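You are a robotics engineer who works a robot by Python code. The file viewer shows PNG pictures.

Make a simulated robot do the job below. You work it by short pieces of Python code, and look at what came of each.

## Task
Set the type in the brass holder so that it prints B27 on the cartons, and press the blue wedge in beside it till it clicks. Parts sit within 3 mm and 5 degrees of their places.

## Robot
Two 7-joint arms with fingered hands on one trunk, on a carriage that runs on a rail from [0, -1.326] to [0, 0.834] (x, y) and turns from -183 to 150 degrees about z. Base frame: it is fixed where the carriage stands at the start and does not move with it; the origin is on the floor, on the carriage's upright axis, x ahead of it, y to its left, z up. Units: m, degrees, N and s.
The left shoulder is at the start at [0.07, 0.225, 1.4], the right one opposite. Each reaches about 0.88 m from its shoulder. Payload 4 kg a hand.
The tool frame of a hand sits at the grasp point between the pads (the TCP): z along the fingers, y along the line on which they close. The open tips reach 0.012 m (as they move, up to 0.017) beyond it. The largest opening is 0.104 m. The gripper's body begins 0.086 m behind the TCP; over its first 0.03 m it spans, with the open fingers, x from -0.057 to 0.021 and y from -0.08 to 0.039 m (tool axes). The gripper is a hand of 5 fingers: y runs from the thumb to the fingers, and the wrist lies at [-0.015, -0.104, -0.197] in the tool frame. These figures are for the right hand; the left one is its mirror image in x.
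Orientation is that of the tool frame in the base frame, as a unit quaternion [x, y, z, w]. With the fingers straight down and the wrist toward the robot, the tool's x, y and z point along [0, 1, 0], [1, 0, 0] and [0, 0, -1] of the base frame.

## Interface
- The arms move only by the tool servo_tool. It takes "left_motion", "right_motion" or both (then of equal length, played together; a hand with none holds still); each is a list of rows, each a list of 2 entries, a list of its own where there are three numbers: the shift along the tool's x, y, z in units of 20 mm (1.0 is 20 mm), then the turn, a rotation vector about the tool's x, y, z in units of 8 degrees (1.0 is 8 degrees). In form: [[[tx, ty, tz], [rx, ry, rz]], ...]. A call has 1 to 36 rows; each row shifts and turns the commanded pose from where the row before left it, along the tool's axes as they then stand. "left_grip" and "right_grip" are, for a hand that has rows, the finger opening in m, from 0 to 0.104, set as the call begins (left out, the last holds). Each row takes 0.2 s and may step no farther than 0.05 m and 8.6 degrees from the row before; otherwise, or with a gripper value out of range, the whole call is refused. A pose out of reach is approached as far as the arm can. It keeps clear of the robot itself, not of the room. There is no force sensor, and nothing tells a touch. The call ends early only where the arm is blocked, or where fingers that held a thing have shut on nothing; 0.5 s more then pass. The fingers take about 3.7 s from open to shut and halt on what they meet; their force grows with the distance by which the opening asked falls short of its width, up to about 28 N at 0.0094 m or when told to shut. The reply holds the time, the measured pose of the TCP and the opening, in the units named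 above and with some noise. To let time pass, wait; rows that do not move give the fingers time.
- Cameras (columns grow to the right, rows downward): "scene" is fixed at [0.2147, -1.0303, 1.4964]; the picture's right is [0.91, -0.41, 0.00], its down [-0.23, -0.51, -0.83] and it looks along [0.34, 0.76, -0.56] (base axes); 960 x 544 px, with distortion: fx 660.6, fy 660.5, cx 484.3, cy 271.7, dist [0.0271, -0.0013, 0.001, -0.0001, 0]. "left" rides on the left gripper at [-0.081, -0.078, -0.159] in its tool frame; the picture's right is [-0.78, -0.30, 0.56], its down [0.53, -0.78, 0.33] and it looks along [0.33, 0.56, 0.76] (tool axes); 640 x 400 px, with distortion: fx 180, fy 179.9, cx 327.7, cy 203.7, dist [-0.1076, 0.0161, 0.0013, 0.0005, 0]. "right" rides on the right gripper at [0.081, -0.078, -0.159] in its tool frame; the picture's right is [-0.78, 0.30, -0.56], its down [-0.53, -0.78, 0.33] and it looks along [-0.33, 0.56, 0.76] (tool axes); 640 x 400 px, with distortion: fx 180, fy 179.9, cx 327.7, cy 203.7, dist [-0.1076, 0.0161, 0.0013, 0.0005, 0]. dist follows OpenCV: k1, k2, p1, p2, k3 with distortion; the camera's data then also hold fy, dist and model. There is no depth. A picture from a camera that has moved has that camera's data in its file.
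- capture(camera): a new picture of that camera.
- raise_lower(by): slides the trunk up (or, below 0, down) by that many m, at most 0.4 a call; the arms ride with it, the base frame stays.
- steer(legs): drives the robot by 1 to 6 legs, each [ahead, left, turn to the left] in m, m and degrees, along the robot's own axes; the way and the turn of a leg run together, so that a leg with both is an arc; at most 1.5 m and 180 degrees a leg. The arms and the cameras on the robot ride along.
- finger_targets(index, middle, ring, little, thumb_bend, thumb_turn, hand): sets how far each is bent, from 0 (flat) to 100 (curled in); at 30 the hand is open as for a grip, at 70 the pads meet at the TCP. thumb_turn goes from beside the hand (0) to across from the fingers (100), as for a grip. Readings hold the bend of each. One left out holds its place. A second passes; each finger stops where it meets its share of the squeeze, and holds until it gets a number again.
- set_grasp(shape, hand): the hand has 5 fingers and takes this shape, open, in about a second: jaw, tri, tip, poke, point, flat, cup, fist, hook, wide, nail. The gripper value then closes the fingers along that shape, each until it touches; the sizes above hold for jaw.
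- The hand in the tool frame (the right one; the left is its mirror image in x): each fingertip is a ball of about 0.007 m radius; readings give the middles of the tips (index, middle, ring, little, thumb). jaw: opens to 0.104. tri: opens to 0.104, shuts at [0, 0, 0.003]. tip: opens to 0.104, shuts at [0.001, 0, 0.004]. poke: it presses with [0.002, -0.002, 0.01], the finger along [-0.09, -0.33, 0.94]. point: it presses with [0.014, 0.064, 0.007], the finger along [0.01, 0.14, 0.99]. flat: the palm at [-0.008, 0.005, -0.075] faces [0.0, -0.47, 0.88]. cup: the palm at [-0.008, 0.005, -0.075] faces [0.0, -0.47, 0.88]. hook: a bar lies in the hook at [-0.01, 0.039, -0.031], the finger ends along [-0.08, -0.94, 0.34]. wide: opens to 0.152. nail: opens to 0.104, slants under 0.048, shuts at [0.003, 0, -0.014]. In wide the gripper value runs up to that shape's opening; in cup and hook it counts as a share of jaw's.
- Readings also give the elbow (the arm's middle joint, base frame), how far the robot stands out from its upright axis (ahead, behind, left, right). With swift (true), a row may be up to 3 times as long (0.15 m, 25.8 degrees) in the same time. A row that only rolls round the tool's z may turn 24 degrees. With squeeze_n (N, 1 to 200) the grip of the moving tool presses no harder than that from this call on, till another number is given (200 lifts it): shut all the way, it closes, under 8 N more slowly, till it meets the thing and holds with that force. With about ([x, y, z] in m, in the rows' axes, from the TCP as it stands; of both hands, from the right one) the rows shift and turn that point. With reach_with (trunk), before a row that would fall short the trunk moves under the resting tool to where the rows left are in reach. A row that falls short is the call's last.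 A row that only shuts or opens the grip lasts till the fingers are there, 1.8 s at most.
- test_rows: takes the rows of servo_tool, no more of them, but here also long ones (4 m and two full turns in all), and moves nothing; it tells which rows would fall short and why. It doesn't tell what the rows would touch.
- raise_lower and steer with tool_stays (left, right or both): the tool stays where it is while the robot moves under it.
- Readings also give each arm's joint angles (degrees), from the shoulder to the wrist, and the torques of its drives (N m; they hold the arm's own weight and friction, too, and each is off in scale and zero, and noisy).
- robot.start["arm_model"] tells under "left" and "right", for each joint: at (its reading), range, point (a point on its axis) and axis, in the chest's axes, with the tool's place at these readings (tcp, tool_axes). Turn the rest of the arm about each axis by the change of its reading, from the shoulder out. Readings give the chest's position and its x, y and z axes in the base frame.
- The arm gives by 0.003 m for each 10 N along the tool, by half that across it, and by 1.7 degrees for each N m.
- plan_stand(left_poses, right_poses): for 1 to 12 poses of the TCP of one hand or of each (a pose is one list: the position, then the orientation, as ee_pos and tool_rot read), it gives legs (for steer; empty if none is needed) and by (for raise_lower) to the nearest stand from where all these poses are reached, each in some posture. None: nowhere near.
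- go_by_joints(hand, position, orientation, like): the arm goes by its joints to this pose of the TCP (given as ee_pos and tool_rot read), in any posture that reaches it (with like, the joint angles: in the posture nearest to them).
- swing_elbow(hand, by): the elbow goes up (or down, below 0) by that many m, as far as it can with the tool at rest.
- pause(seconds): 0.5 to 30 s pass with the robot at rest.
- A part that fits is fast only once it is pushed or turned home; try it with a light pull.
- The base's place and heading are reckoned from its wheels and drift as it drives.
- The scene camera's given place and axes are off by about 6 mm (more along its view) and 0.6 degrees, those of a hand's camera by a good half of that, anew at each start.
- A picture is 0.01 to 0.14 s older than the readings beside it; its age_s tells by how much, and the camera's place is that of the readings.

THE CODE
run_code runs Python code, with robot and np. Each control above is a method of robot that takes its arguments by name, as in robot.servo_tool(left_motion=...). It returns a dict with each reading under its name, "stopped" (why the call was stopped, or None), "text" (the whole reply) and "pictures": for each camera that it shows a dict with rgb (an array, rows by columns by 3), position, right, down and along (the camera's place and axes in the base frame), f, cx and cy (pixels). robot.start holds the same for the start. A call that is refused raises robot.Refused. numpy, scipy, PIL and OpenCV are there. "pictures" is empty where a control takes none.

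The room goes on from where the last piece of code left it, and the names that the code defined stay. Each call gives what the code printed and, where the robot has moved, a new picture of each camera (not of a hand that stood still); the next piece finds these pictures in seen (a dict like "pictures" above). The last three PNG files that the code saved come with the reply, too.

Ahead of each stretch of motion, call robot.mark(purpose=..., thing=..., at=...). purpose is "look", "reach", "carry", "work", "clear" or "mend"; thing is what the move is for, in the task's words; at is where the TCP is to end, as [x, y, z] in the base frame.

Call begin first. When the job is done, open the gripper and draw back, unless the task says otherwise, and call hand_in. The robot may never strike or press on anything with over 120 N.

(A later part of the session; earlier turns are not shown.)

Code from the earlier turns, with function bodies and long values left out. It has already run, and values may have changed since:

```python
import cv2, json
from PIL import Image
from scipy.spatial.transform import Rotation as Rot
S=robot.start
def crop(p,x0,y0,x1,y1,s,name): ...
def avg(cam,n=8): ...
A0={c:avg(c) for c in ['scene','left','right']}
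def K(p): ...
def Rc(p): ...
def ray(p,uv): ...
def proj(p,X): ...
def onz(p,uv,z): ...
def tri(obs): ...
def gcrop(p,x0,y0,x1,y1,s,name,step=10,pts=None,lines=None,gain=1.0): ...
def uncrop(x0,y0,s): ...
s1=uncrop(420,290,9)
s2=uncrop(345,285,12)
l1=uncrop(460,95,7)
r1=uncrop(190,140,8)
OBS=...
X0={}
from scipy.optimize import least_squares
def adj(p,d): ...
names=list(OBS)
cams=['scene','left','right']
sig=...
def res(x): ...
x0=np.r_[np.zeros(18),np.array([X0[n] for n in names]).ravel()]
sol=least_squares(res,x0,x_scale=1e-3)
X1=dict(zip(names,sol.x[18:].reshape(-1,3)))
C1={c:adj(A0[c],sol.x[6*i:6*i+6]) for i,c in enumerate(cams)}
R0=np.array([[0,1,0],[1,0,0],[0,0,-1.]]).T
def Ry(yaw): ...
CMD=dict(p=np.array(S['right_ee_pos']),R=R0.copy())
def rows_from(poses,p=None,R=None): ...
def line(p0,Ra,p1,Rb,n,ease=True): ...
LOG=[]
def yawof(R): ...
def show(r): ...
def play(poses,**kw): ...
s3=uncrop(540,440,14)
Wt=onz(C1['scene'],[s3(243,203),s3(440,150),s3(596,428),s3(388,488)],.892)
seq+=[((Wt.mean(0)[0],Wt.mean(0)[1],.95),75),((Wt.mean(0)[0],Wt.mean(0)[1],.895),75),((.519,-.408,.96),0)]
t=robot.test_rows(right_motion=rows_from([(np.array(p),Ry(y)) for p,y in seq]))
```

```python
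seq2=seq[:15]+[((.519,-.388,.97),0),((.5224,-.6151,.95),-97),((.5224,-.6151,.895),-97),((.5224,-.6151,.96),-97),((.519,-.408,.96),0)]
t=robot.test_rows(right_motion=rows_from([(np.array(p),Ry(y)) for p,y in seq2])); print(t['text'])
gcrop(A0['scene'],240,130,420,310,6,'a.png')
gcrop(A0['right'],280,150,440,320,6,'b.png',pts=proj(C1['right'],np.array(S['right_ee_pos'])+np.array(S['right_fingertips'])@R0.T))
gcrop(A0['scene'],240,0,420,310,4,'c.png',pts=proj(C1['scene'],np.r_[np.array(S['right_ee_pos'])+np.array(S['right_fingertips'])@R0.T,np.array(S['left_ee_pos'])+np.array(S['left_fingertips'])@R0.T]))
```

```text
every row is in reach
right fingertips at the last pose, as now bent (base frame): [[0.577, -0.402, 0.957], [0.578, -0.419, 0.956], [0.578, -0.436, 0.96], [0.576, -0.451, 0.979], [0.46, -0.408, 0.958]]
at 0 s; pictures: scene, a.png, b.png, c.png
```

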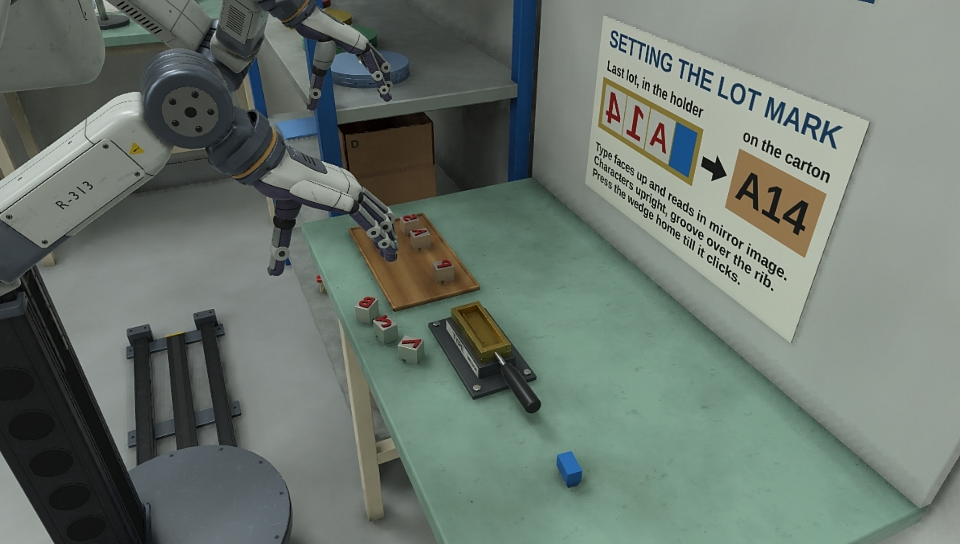

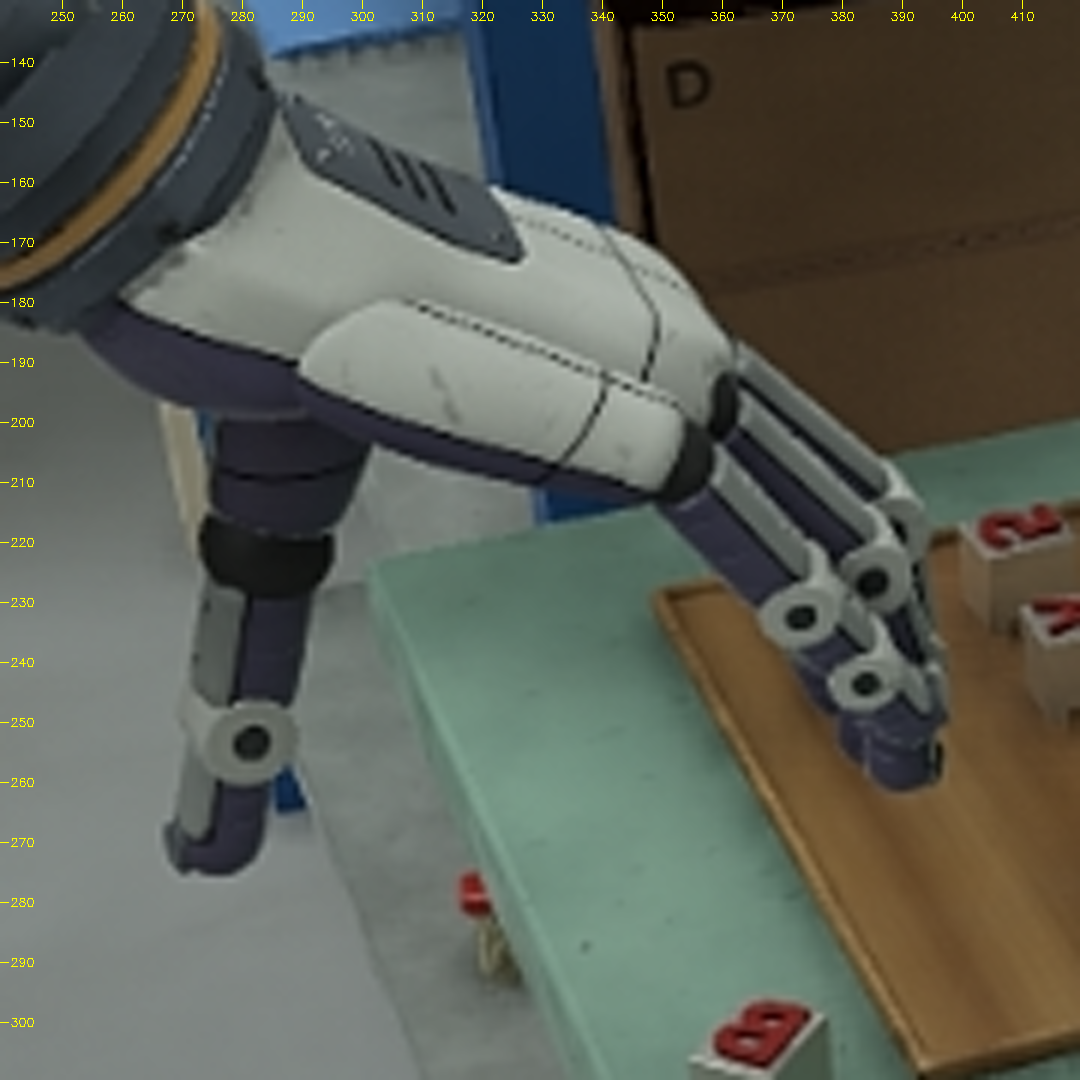

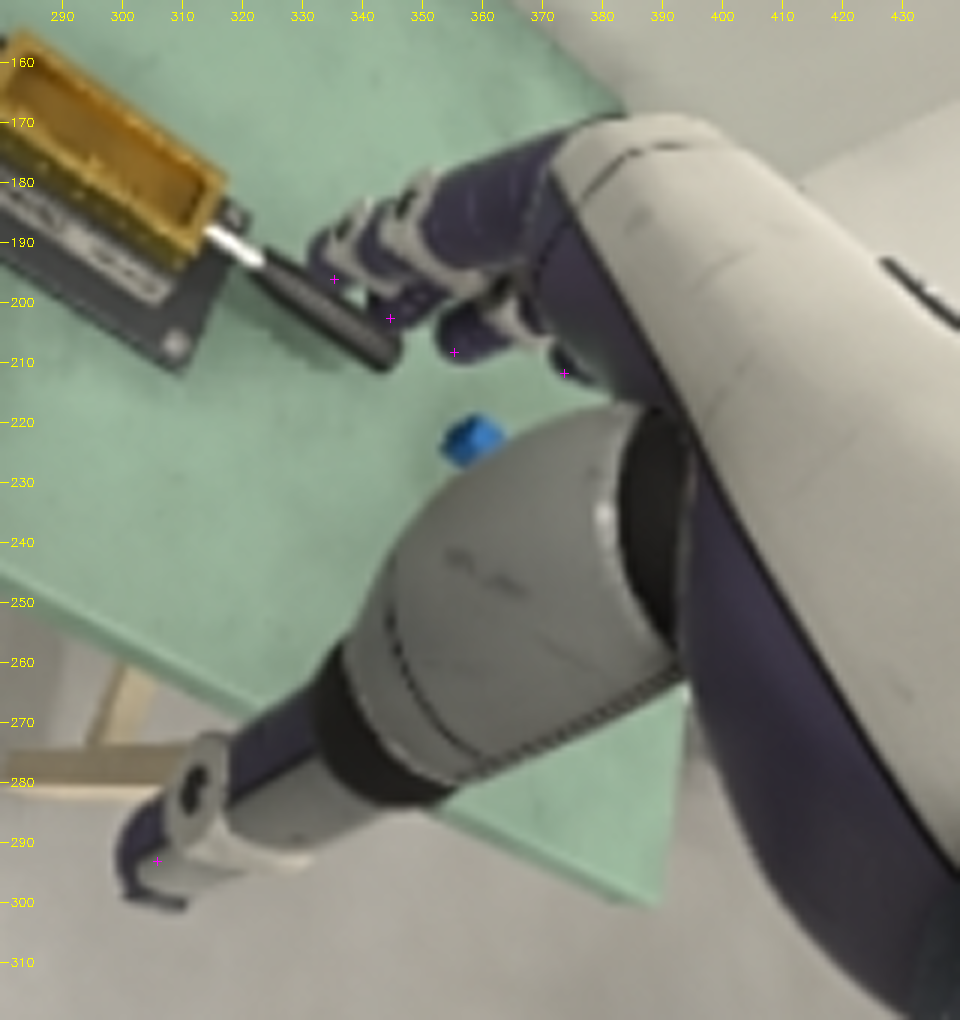

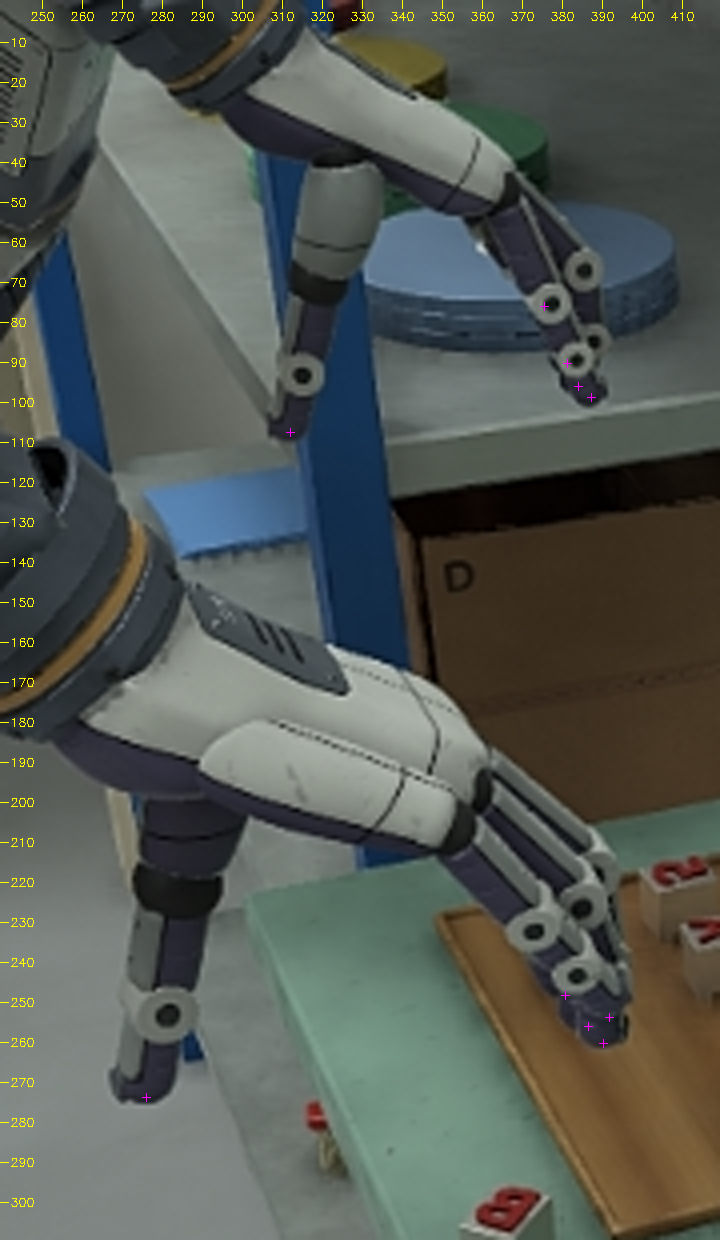

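```python
robot.mark(purpose='reach',thing='type 7',at=[.426,-.343,.899])
r=robot.set_grasp(shape='tri',hand='right'); show(r)
r=play(line(CMD['p'],CMD['R'],np.array([.426,-.342,.945]),Ry(-46),12),right_grip=.046)
```

```text
t 0.9 stopped None pos [0.3222, -0.409, 1.0979] err mm [-0.1 -0.1  0.1] yaw 0.00 rot err [0.08 0.08 0.  ] open 0.1023
 tips [[0.0078, 0.0584, 0.0031], [-0.0086, 0.0591, 0.004], [-0.0256, -0.0082, -0.0505], [-0.0362, -0.0091, -0.056], [-0.0003, -0.0596, 0.0026]] bend [31.0, 30.0, 92.0, 92.0, 30.0, 97.0]
 q [-31.1, 30.2, 42.3, 139.0, 50.2, -82.8, -0.1] tau [-0.26, 4.81, 2.28, 5.74, -0.04, 0.78, 0.06] chest [0.0, 0.0, 1.3994]
t 3.7 stopped None pos [0.4274, -0.3418, 0.9451] err mm [1.4 0.2 0.1] yaw -46.06 rot err [ 0.17  0.19 -0.06] open 0.0466
 tips [[0.0094, 0.0303, 0.004], [-0.0094, 0.0298, 0.0038], [-0.0252, -0.0067, -0.0544], [-0.0363, -0.0075, -0.061], [0.0007, -0.0312, 0.0028]] bend [52.0, 52.0, 95.0, 96.0, 52.0, 100.0]
 q [-10.1, 12.6, 1.1, 116.8, -14.8, -82.1, 48.7] tau [3.82, 2.49, -0.1, 8.84, -0.8, 0.48, 0.08] chest [0.0003, 0.0001, 1.3996]
at 4 s; pictures: scene, right
```

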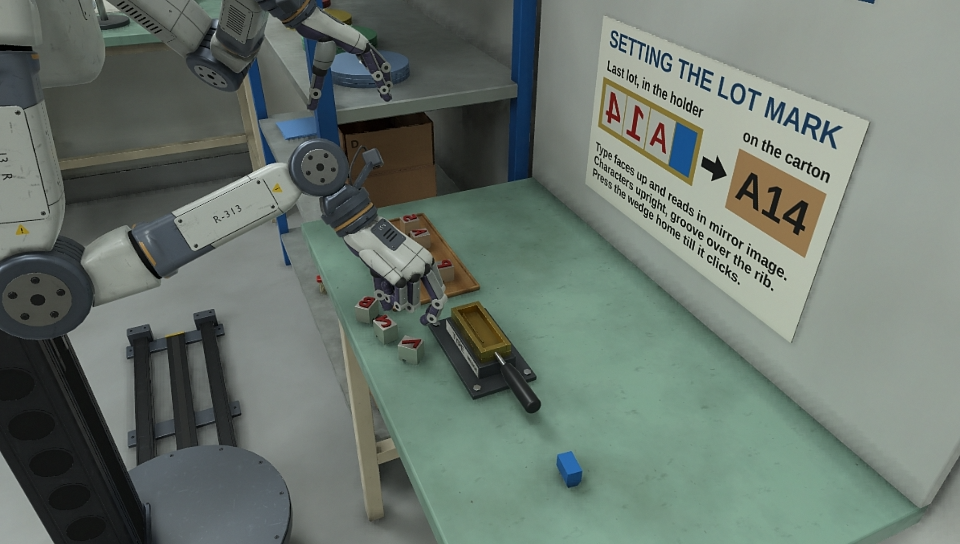

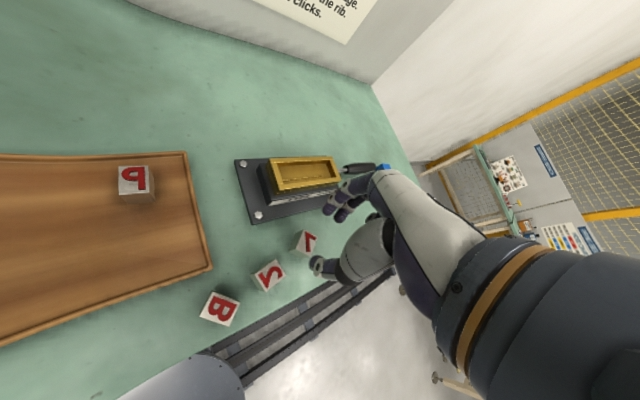

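```python
def grab():
    return {c:avg(c,3) for c in ['scene','left','right']}
A1=grab()
a=robot.capture(camera='right')['pictures']['right']; b=robot.capture(camera='right')['pictures']['right']
print(np.abs(a['rgb'].astype(int)-b['rgb']).mean(), a['position'],seen['right']['position'],r['pictures'].keys(), r['pictures']['right']['position'] if 'right' in r['pictures'] else None)
print(A1['left']['position'],A1['left']['along'],A0['left']['position'],A0['left']['along'])
d=sol.x
gcrop(A1['right'],225,145,365,235,8,'a.png',pts=proj(adj(A1['right'],d[12:18]),np.array(list(X1.values()))))
gcrop(A1['right'],190,220,340,335,8,'b.png',pts=proj(adj(A1['right'],d[12:18]),np.array(list(X1.values()))))
gcrop(A1['left'],400,60,640,400,3,'c.png',step=20)
```

```text
6.782032552083334 [ 0.4293 -0.2306  1.1034] [ 0.4293 -0.2306  1.1034] dict_keys([]) None
[ 0.3722 -0.1102  1.2924] [ 0.5559  0.3339 -0.7612] [ 0.372  -0.1103  1.2926] [ 0.5561  0.3336 -0.7612]
at 4 s; pictures: a.png, b.png, c.png
```

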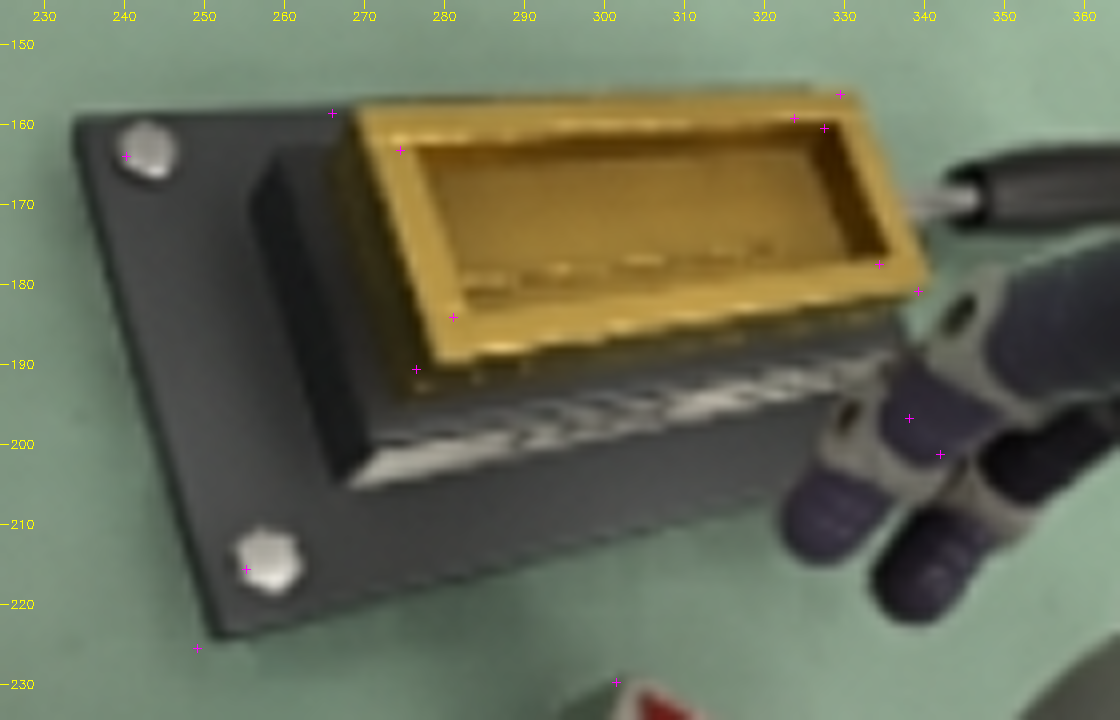

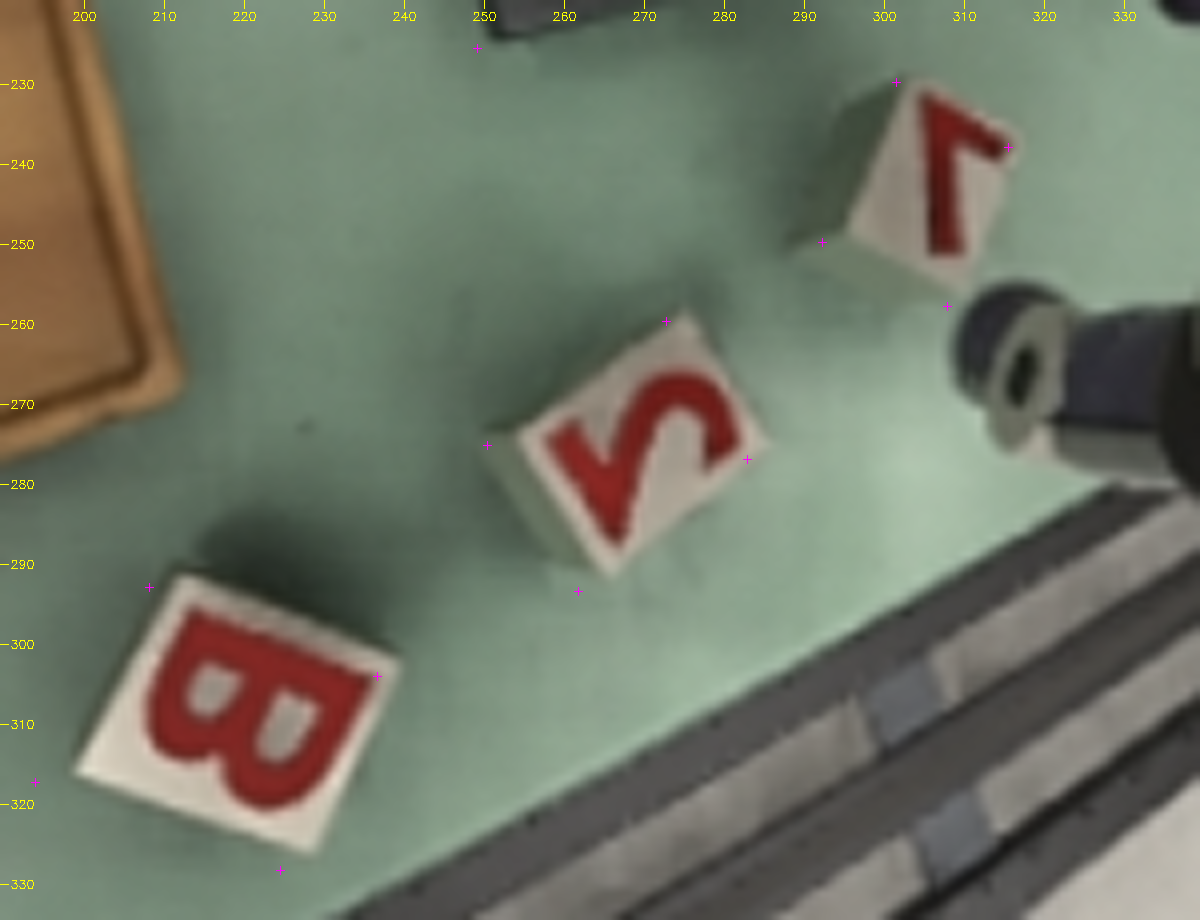

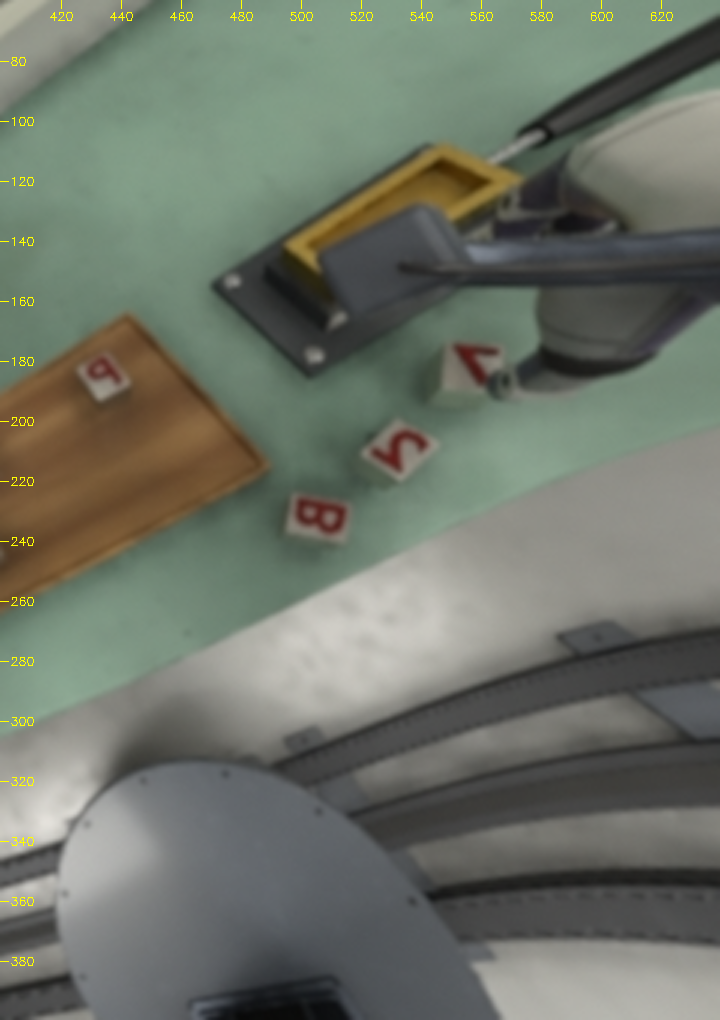

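```python
def grab(n=12): return {c:avg(c,n) for c in ['scene','left','right']}
A1=grab()
V={'s0':('scene',A0['scene']),'l0':('left',A0['left']),'r0':('right',A0['right']),'r1':('right',A1['right'])}
O={n:{ {'scene':'s0','left':'l0','right':'r0'}[c]:uv for c,uv in o.items()} for n,o in OBS.items()}
u=uncrop(225,145,8); w=uncrop(190,220,8)
for n,uv in {'Ho_wp':u(355,105),'Ho_rp':u(437,364),'Ho_wm':u(857,90),'Ho_rm':u(934,286),'Hi_wp':u(415,146),'Hi_rp':u(469,311),'Hi_wm':u(839,123),'Hi_rm':u(892,257),
 'Sc_wp':u(148,150),'Sc_rp':u(268,560),'Pl_rp':u(217,640),
 'B_tr':w(176,572),'B_br':w(403,661),'B_bl':w(314,855),'B_tl':w(73,772),
 '2_tl':w(687,311),'2_tr':w(772,444),'2_br':w(609,580),'2_bl':w(515,433),
 '7_tl':w(912,73),'7_tr':w(1022,137),'7_br':w(966,293),'7_bl':w(845,234)}.items(): O[n]['r1']=uv
SIGV=np.r_[[.0003]*3,[np.radians(.06)]*3]
def BA(O,V,Xinit,D0=None,extra=None,verbose=True):
    names=[n for n in O if len(O[n])>=2]; vs=list(V); nv=len(vs)
    def cams_(x):
        return {v:adj(adj(V[v][1],x[6*cams.index(V[v][0]):][:6]),x[18+6*i:][:6]*(V[v][0]!='scene')) for i,v in enumerate(vs)}
    IDX={v:[j for j,n in enumerate(names) if v in O[n]] for v in vs}
    UV={v:np.array([O[names[j]][v] for j in IDX[v]]) for v in vs}
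    def res(x):
        C=cams_(x); X=x[18+6*nv:].reshape(-1,3)
        out=[x[6*i:6*i+6]/sig[c] for i,c in enumerate(cams)]+[x[18+6*i:][:6]/SIGV for i in range(nv)]
        for v in vs:
            if IDX[v]:
                e=((proj(C[v],X[IDX[v]])-UV[v])/.3).ravel(); out.append(np.sign(e)*np.sqrt(8*(np.sqrt(1+e*e/4)-1)))
        if extra: out.append(extra(dict(zip(names,X)),C))
        return np.concatenate(out)
    x0=np.r_[np.zeros(18) if D0 is None else D0,np.zeros(6*nv),np.array([Xinit[n] for n in names]).ravel()]
    s=least_squares(res,x0,x_scale=1e-3)
    cov=np.linalg.inv(s.jac.T@s.jac); sd=np.sqrt(np.diag(cov))
    if verbose:
        print('cost',s.cost,len(s.fun)-len(s.x))
        for i,c in enumerate(cams): print(c,s.x[6*i:6*i+3]*1e3,np.degrees(s.x[6*i+3:6*i+6]),'sd',sd[6*i:6*i+3]*1e3,np.degrees(sd[6*i+3:6*i+6]))
        print('pt sd',sd[18+6*nv:][:3]*1e3)
    return s.x[:18],cams_(s.x),dict(zip(names,s.x[18+6*nv:].reshape(-1,3)))
def flat(X,C):
    out=[]
    for grp in (['B_','2_','7_'],['Ho','Hi'],['Sc'],['Pl'],['Tr'],['Tb']):
        z=np.array([X[n][2] for n in X if n[:2] in grp])
        if len(z): out.append((z-z.mean())/.0002)
    z=np.array([X[n][0] for n in X if n[:2]=='Po'])
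    if len(z): out.append((z-z.mean())/.001)
    return np.concatenate(out)
D,C,X2=BA(O,V,X1,extra=flat)
for n in X2: print(n,X2[n])
Xp,e=tri([(C['s0'],uncrop(570,0,3)(665,1027)),(C['r0'],(387,144)),(C['r1'],(343,44))]); print(Xp,e)
def ortho(p,org,ex,ey,W,H,res):
    g=np.mgrid[0:H,0:W]; P=np.array(org)+g[1][...,None]*res*np.array(ex)+g[0][...,None]*res*np.array(ey)
    uv=proj(p,P.reshape(-1,3)).reshape(H,W,2).astype(np.float32)
    return cv2.remap(p.get('f32',p['rgb']).astype(np.float32),uv[...,0],uv[...,1],cv2.INTER_CUBIC,borderValue=0),P,uv
ims=[ortho(C[v],(Xp[0],Xp[1]+.5,Xp[2]+.33),(0,-1,0),(0,0,-1),540,360,.001)[0] for v in V]
Image.fromarray(np.clip(np.vstack([np.hstack(ims[:2]),np.hstack(ims[2:])]),0,255).astype(np.uint8)).save('a.png')
```

```text
cost 55.99239359936038 142
scene [ 2.2352 -0.2714 -1.6955] [-0.2785  0.5153 -0.2982] sd [2.8873 2.8706 3.474 ] [0.177  0.1774 0.1908]
left [ 3.9145  0.7339 -0.475 ] [-0.1172  0.0791  0.2737] sd [1.874  1.7038 2.1934] [0.1944 0.193  0.1788]
right [ 0.6421  0.2342 -6.0576] [-0.1069  0.2244 -0.0649] sd [1.726  1.4537 1.8664] [0.1648 0.1536 0.1696]
pt sd [1.0589 1.0909 2.563 ]
Ho_rp [ 0.4941 -0.3222  0.9168]
Ho_wp [ 0.5382 -0.322   0.917 ]
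Ho_wm [ 0.5382 -0.4284  0.9168]
Ho_rm [ 0.4945 -0.4281  0.9168]
Hi_rp [ 0.5016 -0.3303  0.9169]
Hi_wp [ 0.5308 -0.3306  0.9169]
Hi_wm [ 0.5308 -0.4205  0.9168]
Hi_rm [ 0.501  -0.4202  0.917 ]
Sc_rp [ 0.4785 -0.3012  0.8788]
Sc_rm [ 0.4784 -0.4493  0.8789]
Sc_wm [ 0.5542 -0.4495  0.8789]
Sc_wp [ 0.5536 -0.3011  0.8789]
Pl_rp [ 0.4689 -0.2912  0.874 ]
Pl_rm [ 0.4697 -0.4589  0.874 ]
B_tr [ 0.4117 -0.2288  0.8955]
B_br [ 0.3909 -0.2498  0.8956]
B_bl [ 0.3744 -0.2334  0.8955]
B_tl [ 0.3952 -0.2125  0.8955]
2_tr [ 0.3963 -0.305   0.8955]
2_br [ 0.3893 -0.2769  0.8955]
2_bl [ 0.4123 -0.2714  0.8955]
2_tl [ 0.4191 -0.2996  0.8956]
7_tr [ 0.4254 -0.3649  0.8956]
7_br [ 0.4048 -0.3441  0.8955]
7_bl [ 0.4214 -0.3273  0.8955]
7_tl [ 0.4419 -0.3485  0.8956]
[ 0.856  -0.6028  0.9476] [array([ 1.8, -1. ]), array([-1.8,  0.7]), array([ 1.6, -1.3])]
at 4 s; pictures: a.png
```

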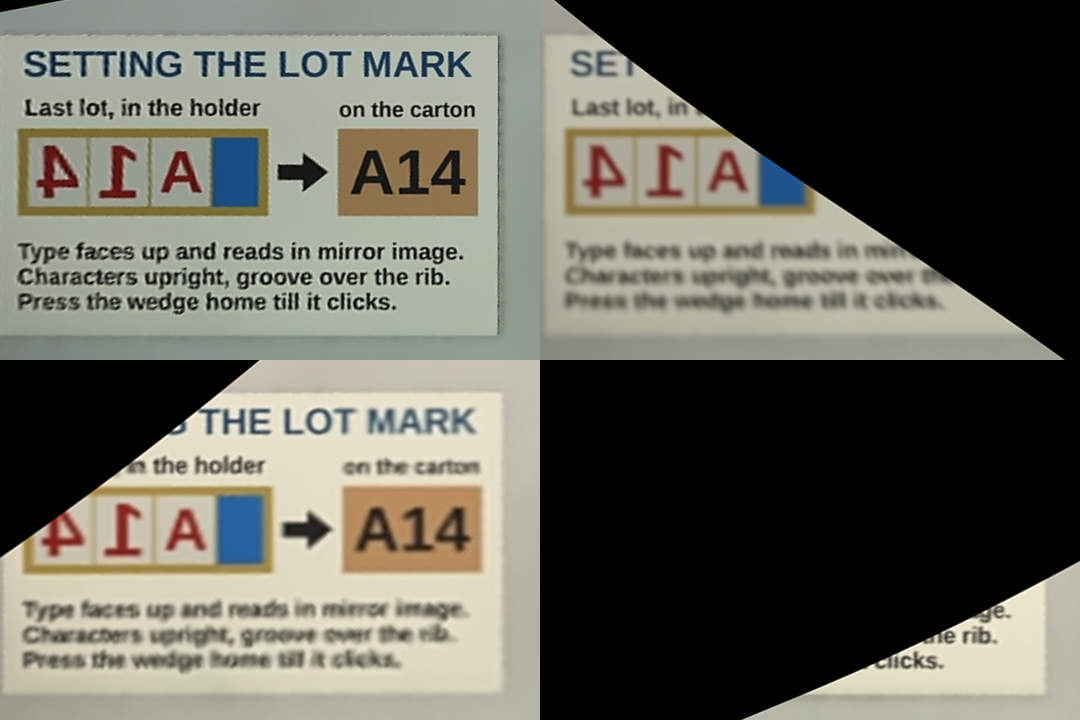

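```python
def match(pa,pb,X,ex,ey,half=22,srch=14,res=.001,blur=1.5):
    ex=np.array(ex,float);ey=np.array(ey,float)
    n=2*half+1;m=n+2*srch
    a,_,ua=ortho(pa,X-half*res*(ex+ey),ex,ey,n,n,res); b,_,ub=ortho(pb,X-(half+srch)*res*(ex+ey),ex,ey,m,m,res)
    for p,uu in((pa,ua),(pb,ub[srch-6:-srch+6,srch-6:-srch+6])):
        h,w_=p['rgb'].shape[:2]
        if uu.min()<1 or uu[...,0].max()>w_-2 or uu[...,1].max()>h-2: return None
    a=cv2.GaussianBlur(a.mean(2),(0,0),blur);b=cv2.GaussianBlur(b.mean(2),(0,0),blur)
    c=cv2.matchTemplate(b,a,cv2.TM_CCOEFF_NORMED); j,i=np.unravel_index(c.argmax(),c.shape)
    if not(0<i<2*srch and 0<j<2*srch) or c.max()<.8: return None
    f=lambda l,m_,r_:.5*(l-r_)/(l-2*m_+r_)
    di=i+f(*c[j,i-1:i+2])-srch; dj=j+f(*c[j-1:j+2,i])-srch
    return proj(pb,X+res*(di*ex+dj*ey)),c.max(),(round(di,1),round(dj,1))
Xi=dict(X2)
for k,(a,b) in enumerate([(45,65),(55,172),(118,172),(180,172),(302,172),(372,172),(445,172),(450,65),(230,65),(45,275),(60,305),(200,290),(330,300),(385,305),(440,280)]):
    X=np.array([Xp[0],Xp[1]+.5-a*.001,Xp[2]+.33-b*.001]); n='Po%d'%k
    O[n]={'s0':proj(C['s0'],X)}; Xi[n]=X
    for v in ['l0','r0','r1']:
        m=match(C['s0'],C[v],X,(0,-1,0),(0,0,-1))
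        if m: O[n][v]=m[0]; print(n,v,round(m[1],2),m[2])
D,C,X2=BA(O,V,Xi,D,extra=flat)
for n in X2: print(n,X2[n])
def tipsW(r): return np.array(r['right_ee_pos'])+np.array(r['right_fingertips'])@Rot.from_quat(r['right_tool_rot']).as_matrix().T
gcrop(A1['right'],290,190,370,280,10,'a.png',pts=proj(C['r1'],tipsW(r)),gain=1.5)
gcrop(A1['scene'],380,270,460,340,10,'b.png',pts=proj(C['s0'],tipsW(r)),gain=1.5)
gcrop(A0['scene'],255,220,405,290,7,'c.png',pts=proj(C['s0'],tipsW(S)),gain=1.5)
```

```text
Po1 l0 0.97 (np.float64(6.4), np.float64(-0.8))
Po2 l0 0.98 (np.float64(6.8), np.float64(-0.5))
Po2 r0 0.99 (np.float64(4.9), np.float64(-1.9))
Po3 r0 0.98 (np.float64(4.9), np.float64(-2.1))
Po4 r0 0.99 (np.float64(4.6), np.float64(-2.6))
Po5 r0 0.96 (np.float64(4.6), np.float64(-2.9))
Po6 r0 0.97 (np.float64(4.2), np.float64(-3.0))
Po7 r0 0.95 (np.float64(4.4), np.float64(-3.1))
Po9 l0 0.84 (np.float64(6.7), np.float64(-1.2))
Po9 r0 0.88 (np.float64(5.5), np.float64(-2.0))
Po10 l0 0.9 (np.float64(6.7), np.float64(-0.5))
Po10 r0 0.93 (np.float64(5.1), np.float64(-1.5))
Po11 l0 0.81 (np.float64(6.9), np.float64(-1.0))
Po11 r0 0.84 (np.float64(4.9), np.float64(-2.2))
Po12 l0 0.84 (np.float64(7.2), np.float64(-1.1))
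Po12 r0 0.85 (np.float64(4.9), np.float64(-2.6))
Po13 r0 0.91 (np.float64(4.1), np.float64(-2.6))
Po14 r0 0.89 (np.float64(4.2), np.float64(-3.0))
cost 57.363125965249615 178
scene [ 0.6228 -1.2256 -2.6092] [-0.3692  0.6031 -0.2897] sd [1.9003 2.4252 3.137 ] [0.1289 0.1149 0.1208]
left [ 4.2409  0.8641 -0.601 ] [-0.1245  0.0392  0.321 ] sd [1.7872 1.5567 1.9421] [0.1575 0.1324 0.1508]
right [ 0.7784  0.5973 -5.6212] [-0.1381  0.14   -0.0243] sd [1.6398 1.1974 1.8097] [0.1285 0.1256 0.1179]
pt sd [0.958  1.0012 2.4338]
Ho_rp [ 0.4938 -0.3223  0.9162]
Ho_wp [ 0.538  -0.3221  0.9163]
Ho_wm [ 0.538  -0.4285  0.9162]
Ho_rm [ 0.4941 -0.4281  0.9162]
Hi_rp [ 0.5013 -0.3303  0.9162]
Hi_wp [ 0.5306 -0.3306  0.9162]
Hi_wm [ 0.5305 -0.4205  0.9162]
Hi_rm [ 0.5007 -0.4202  0.9163]
Sc_rp [ 0.4783 -0.3012  0.878 ]
Sc_rm [ 0.4781 -0.4493  0.8781]
Sc_wm [ 0.554  -0.4496  0.8781]
Sc_wp [ 0.5535 -0.3011  0.8781]
Pl_rp [ 0.4686 -0.2912  0.8733]
Pl_rm [ 0.4693 -0.4589  0.8733]
B_tr [ 0.4114 -0.2288  0.8948]
B_br [ 0.3906 -0.2498  0.8949]
B_bl [ 0.3741 -0.2333  0.8948]
B_tl [ 0.3949 -0.2124  0.8949]
2_tr [ 0.3959 -0.3049  0.8948]
2_br [ 0.389  -0.2769  0.8948]
2_bl [ 0.412  -0.2714  0.8948]
2_tl [ 0.4188 -0.2996  0.8949]
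7_tr [ 0.4251 -0.3649  0.8949]
7_br [ 0.4045 -0.3441  0.8948]
7_bl [ 0.4211 -0.3273  0.8948]
7_tl [ 0.4416 -0.3485  0.8949]
Po1 [ 0.8518 -0.164   1.1077]
Po2 [ 0.8517 -0.2267  1.1076]
Po3 [ 0.8517 -0.2883  1.1078]
Po4 [ 0.8518 -0.4093  1.108 ]
Po5 [ 0.8518 -0.4789  1.108 ]
Po6 [ 0.8519 -0.5512  1.108 ]
Po7 [ 0.8517 -0.5562  1.2146]
Po9 [ 0.8518 -0.1545  1.0055]
Po10 [ 0.8519 -0.1691  0.9753]
Po11 [ 0.8518 -0.3082  0.9905]
Po12 [ 0.8517 -0.4374  0.9807]
Po13 [ 0.8521 -0.4916  0.9754]
Po14 [ 0.852  -0.5464  1.0005]
at 4 s; pictures: a.png, b.png, c.png
```

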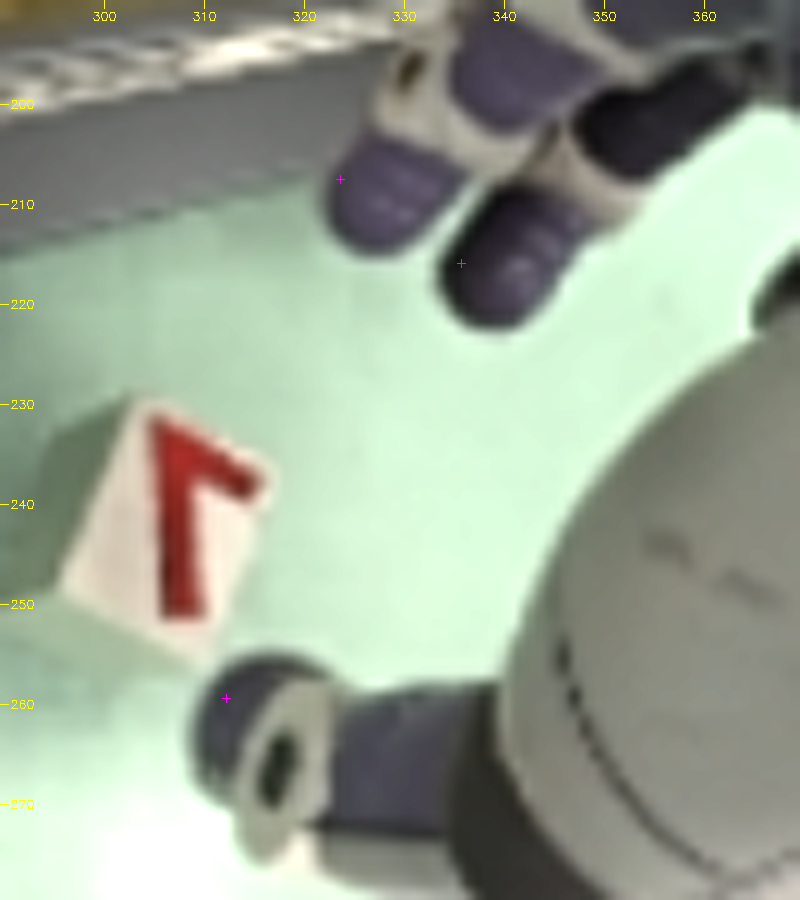

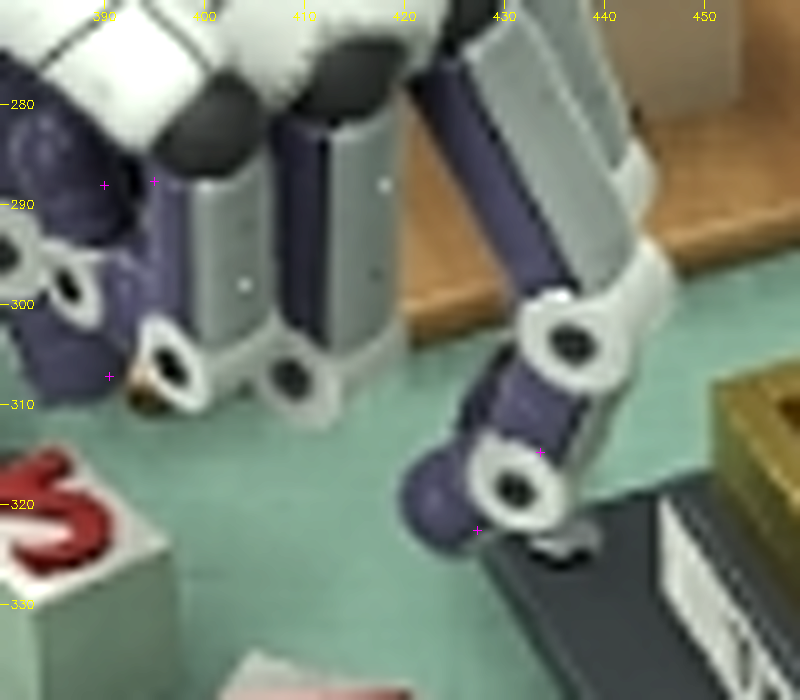

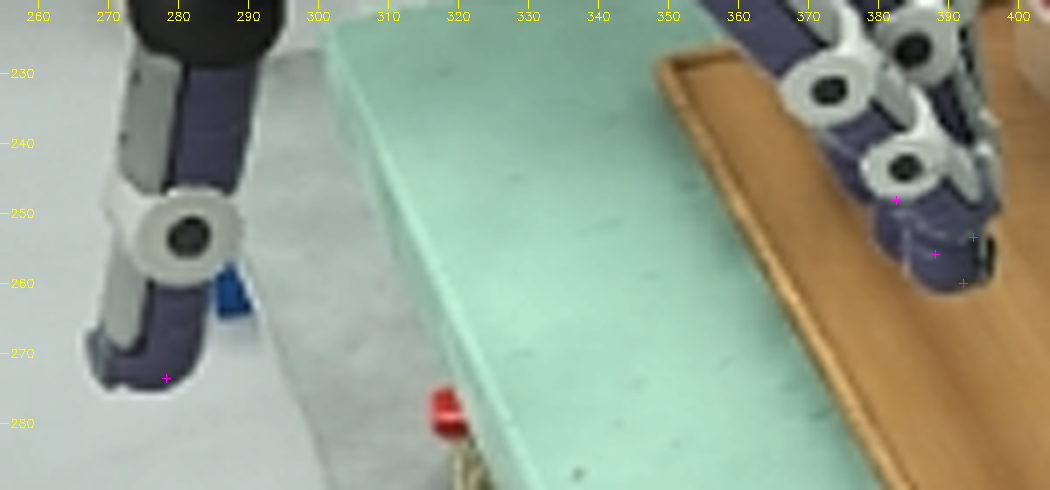

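```python
r_h7=r
tW=tipsW(r); t0=tipsW(S); tl=np.array(S['left_ee_pos'])+np.array(S['left_fingertips'])@R0.T
TIP=[('r1',tW[0],(327.55,209.55)),('r1',tW[1],(338.75,217.15)),('r1',tW[4],(316.05,262.55)),('s0',tW[1],(424.75,319.55)),('s0',tW[4],(387.05,304.35)),
('s0',t0[4],(276,268.1)),('s0',t0[2],(390,255.3)),('s0',tl[4],(311.5,104.5)),('s0',tl[0],(386.8,96.5)),('r0',t0[4],(306.2,292.1)),('r0',t0[0],(335.9,192.9)),('r0',t0[2],(357.2,205.1))]
def ex2(X,C): return np.concatenate([flat(X,C)]+[(proj(C[v],P)-uv)/.8 for v,P,uv in TIP])
for v,P,uv in TIP: print(v,np.round(proj(C[v],P)-uv,1),end='; ')
print()
Xi.update(X2)
D3,C3,X3=BA(O,V,Xi,D,extra=ex2)
for v,P,uv in TIP: print(v,np.round(proj(C3[v],P)-uv,1),end='; ')
print()
def summ(X):
    for t in 'B27':
        P=np.array([X[t+'_'+k] for k in('tl','tr','br','bl')]); up=P[0]+P[1]-P[2]-P[3]; sd=P[0]+P[3]-P[1]-P[2]
        print(t,P.mean(0),np.degrees(np.arctan2(up[1],up[0])).round(1),(np.degrees(np.arctan2(sd[1],sd[0]))-90).round(1),np.linalg.norm(up)/2,np.linalg.norm(sd)/2)
    for t in('Ho','Hi'):
        P=np.array([X[t+'_'+k] for k in('wp','wm','rm','rp')]); up=P[0]+P[1]-P[2]-P[3]; sd=P[0]+P[3]-P[1]-P[2]
        print(t,P.mean(0),(np.degrees(np.arctan2(sd[1],sd[0]))-90).round(1),np.linalg.norm(up)/2,np.linalg.norm(sd)/2)
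summ(X2);summ(X3)
```

```text
r1 [-4.  -2.1]; r1 [-3.1 -1.3]; r1 [-3.9 -3.2]; s0 [2.5 3. ]; s0 [3.4 2.8]; s0 [2.3 5.5]; s0 [2.1 4.7]; s0 [1.5 2.7]; s0 [1.1 1.7]; r0 [-1.4 -2. ]; r0 [-1.7  1.2]; r0 [-3.   1.1]; 
cost 76.62711375226738 202
scene [ 2.3966  3.9187 -2.6165] [-0.3022  0.6682 -0.3822] sd [1.5534 1.5056 1.9999] [0.1007 0.0941 0.0904]
left [5.6906 0.8832 3.7693] [-0.0549 -0.006   0.3329] sd [1.1692 1.2079 0.9346] [0.1454 0.1241 0.1414]
right [-2.6859  0.5917 -1.3154] [-0.0827  0.2656  0.0274] sd [0.5584 0.5483 0.6179] [0.1082 0.1067 0.1053]
pt sd [0.4751 0.4894 0.6506]
r1 [-0.9 -1.4]; r1 [ 0.1 -0.4]; r1 [-0.5 -1.2]; s0 [ 0.4 -0.2]; s0 [ 1.3 -0.3]; s0 [-0.2  1.1]; s0 [-0.2  0.6]; s0 [-0.2 -0.2]; s0 [-0.5 -0.9]; r0 [ 0.9 -0. ]; r0 [0.3 0.8]; r0 [-0.8  0.9]; 
B [ 0.3928 -0.2311  0.8949] 45.1 45.2 0.029553826460071885 0.02327940167764809
2 [ 0.4039 -0.2882  0.8948] -76.3 -76.8 0.028969448499452183 0.023537724988639593
7 [ 0.4231 -0.3462  0.8948] -45.7 -45.0 0.02938563194968428 0.023465729552829263
Ho [ 0.516  -0.3753  0.9162] 0.1 0.04397818770463575 0.10609942116958418
Hi [ 0.5158 -0.3754  0.9162] -0.2 0.02953090385169595 0.08985816047602722
B [ 0.3953 -0.2312  0.8889] 45.1 45.1 0.029655508617246345 0.02334517249109848
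2 [ 0.4065 -0.2885  0.8889] -76.3 -76.8 0.029086006214047774 0.02362600953559138
7 [ 0.4257 -0.3468  0.8889] -45.7 -45.0 0.02950676621207444 0.023567314668293586
Ho [ 0.5189 -0.3759  0.9106] 0.1 0.04416942796387054 0.10655796352128602
Hi [ 0.5187 -0.3761  0.9106] -0.2 0.029659452721906534 0.09024097250016878
at 4 s; pictures: none, as the robot has not moved
```

```python
D,C,X2=D3,C3,X3
def zbelow(p,P,uv):
    zs=np.linspace(0,.05,501); e=np.linalg.norm(proj(p,P-np.outer(zs,[0,0,1]))-uv,axis=1); return zs[e.argmin()],e.min().round(2)
print('type h',zbelow(C['s0'],X2['7_tr'],s2(868,955)),zbelow(C['s0'],X2['2_tr'],s2(473,718)),zbelow(C['r1'],X2['7_bl'],w(783,255)),zbelow(C['r1'],X2['7_tl'],w(845,105)))
print('pocket',zbelow(C['r1'],X2['Hi_wm'],u(805,147)),zbelow(C['s0'],X2['Hi_wp'],s1(512,195)),zbelow(C['l0'],X2['Hi_wm'],l1(595,150)))
print('outer',zbelow(C['s0'],X2['Ho_rm'],s1(553,625)),zbelow(C['s0'],X2['Ho_rm'],s1(555,660)),zbelow(C['s0'],X2['Pl_rm'],s1(483,990)))
def box(c,yaw,L,W,h):
    R=Rot.from_euler('z',yaw,degrees=True).as_matrix() if np.ndim(yaw)==0 else yaw
    P=np.array([[L/2,W/2,0],[L/2,-W/2,0],[-L/2,-W/2,0],[-L/2,W/2,0]]); P=np.r_[P,P-[0,0,h]]
    return np.array(c)+P@R.T
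E=[(0,1),(1,2),(2,3),(3,0),(4,5),(5,6),(6,7),(7,4),(0,4),(1,5),(2,6),(3,7)]
def wire(p,P):
    q=proj(p,P); return [(q[a],q[b]) for a,b in E]
Hc=np.array([.5188,-.376,.9106])
gcrop(A1['scene'],440,295,525,370,12,'a.png',lines=wire(C['s0'],box(Hc,0,.030,.0905,.012)),gain=1.6)
gcrop(A1['right'],260,150,345,200,12,'b.png',lines=wire(C['r1'],box(Hc,0,.030,.0905,.012)),gain=1.3)
gcrop(A1['scene'],440,295,525,370,12,'c.png',gain=1.8)
```

```text
type h (np.float64(0.026600000000000002), np.float64(0.22)) (np.float64(0.027), np.float64(0.19)) (np.float64(0.0258), np.float64(0.35)) (np.float64(0.0274), np.float64(0.14))
pocket (np.float64(0.011000000000000001), np.float64(0.57)) (np.float64(0.011600000000000001), np.float64(0.56)) (np.float64(0.0102), np.float64(0.14))
outer (np.float64(0.012), np.float64(0.21)) (np.float64(0.0189), np.float64(0.48)) (np.float64(0.0059), np.float64(0.07))
at 4 s; pictures: a.png, b.png, c.png
```

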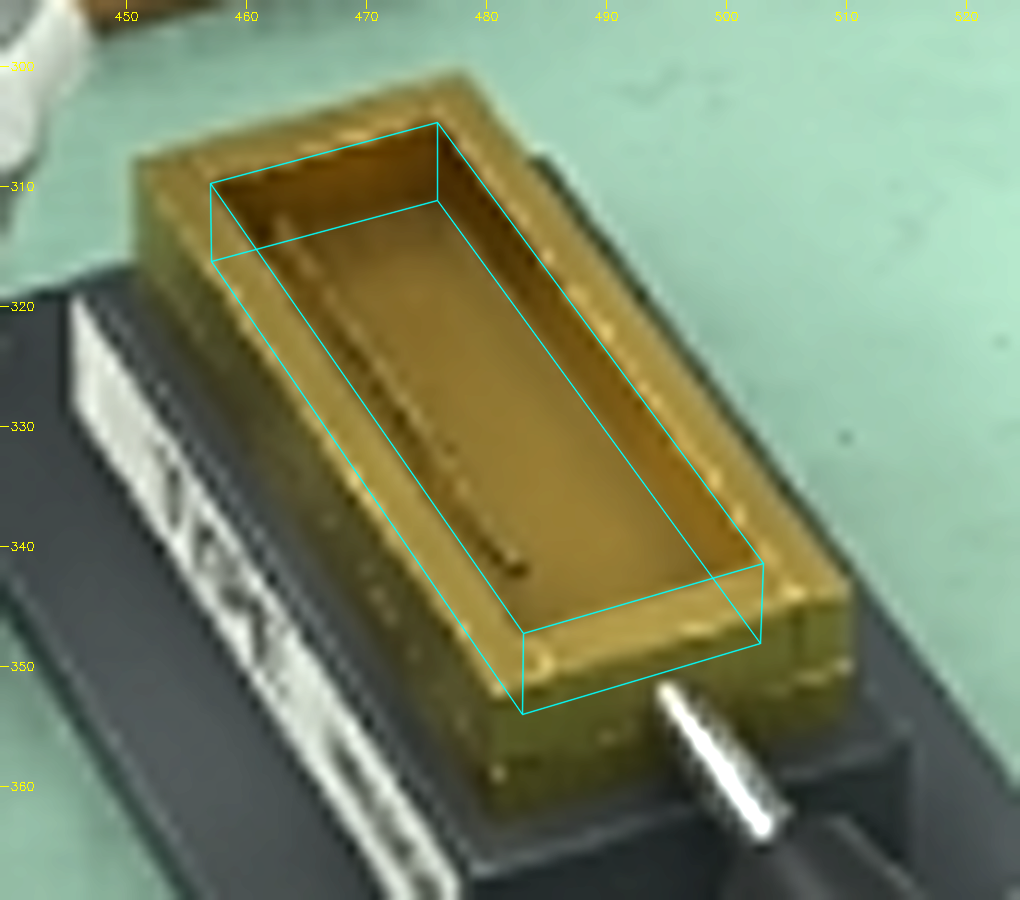

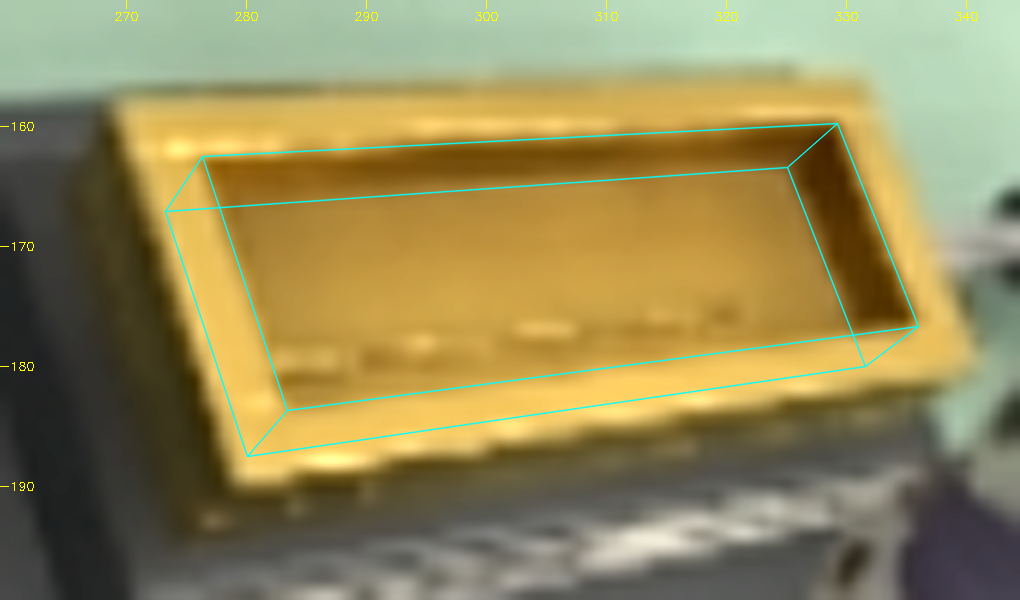

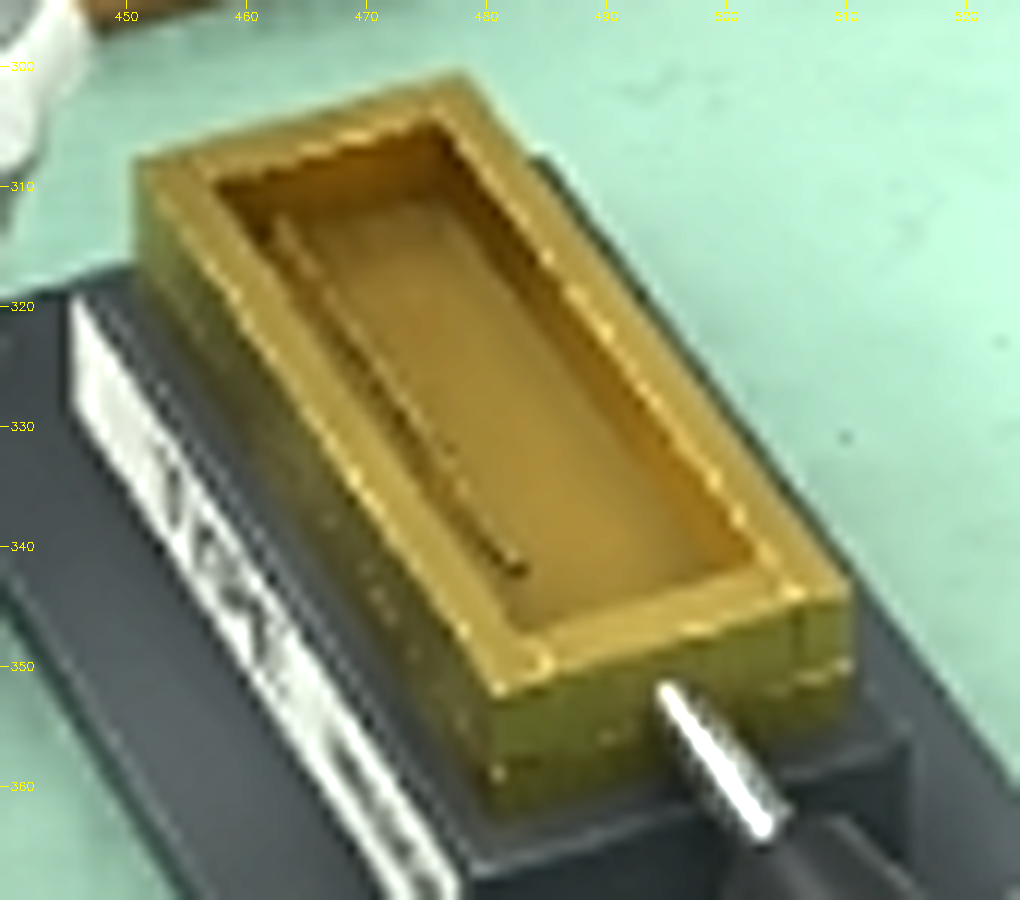

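```python
tgt=np.array([.4257-.0008,-.3468,.8875])
robot.mark(purpose='reach',thing='type 7',at=tgt.tolist())
mid=tgt+[0,0,.025]
r=play(line(CMD['p'],CMD['R'],mid,Ry(-45.4),3,False)+line(mid,Ry(-45.4),tgt,Ry(-45.4),4))
A2=grab(); r_g7=r
def cal(A): return {c:adj(A[c],D[6*i:6*i+6]) for i,c in enumerate(cams)}
c2=cal(A2); b7=box([.4257,-.3468,.8889],-45.4,.029,.023,.027)
gcrop(A2['right'],285,195,365,285,10,'a.png',pts=proj(c2['right'],tipsW(r)),lines=wire(c2['right'],b7),gain=1.3)
gcrop(A2['scene'],370,305,450,375,10,'b.png',pts=proj(c2['scene'],tipsW(r)),gain=1.5)
```

```text
t 5.7 stopped None pos [0.4255, -0.3472, 0.8862] err mm [ 0.6 -0.4 -1.3] yaw -45.44 rot err [-0.06 -0.15 -0.04] open 0.0466
 tips [[0.0094, 0.0303, 0.004], [-0.0094, 0.0298, 0.0038], [-0.0252, -0.0067, -0.0544], [-0.0363, -0.0075, -0.061], [0.0007, -0.0312, 0.0028]] bend [52.0, 52.0, 95.0, 96.0, 52.0, 100.0]
 q [-12.1, 11.8, 0.9, 108.1, -16.5, -71.2, 51.6] tau [2.97, 2.43, 0.15, 8.78, -0.64, 0.6, 0.07] chest [0.0, 0.0, 1.3996]
at 6 s; pictures: scene, right, a.png, b.png
```

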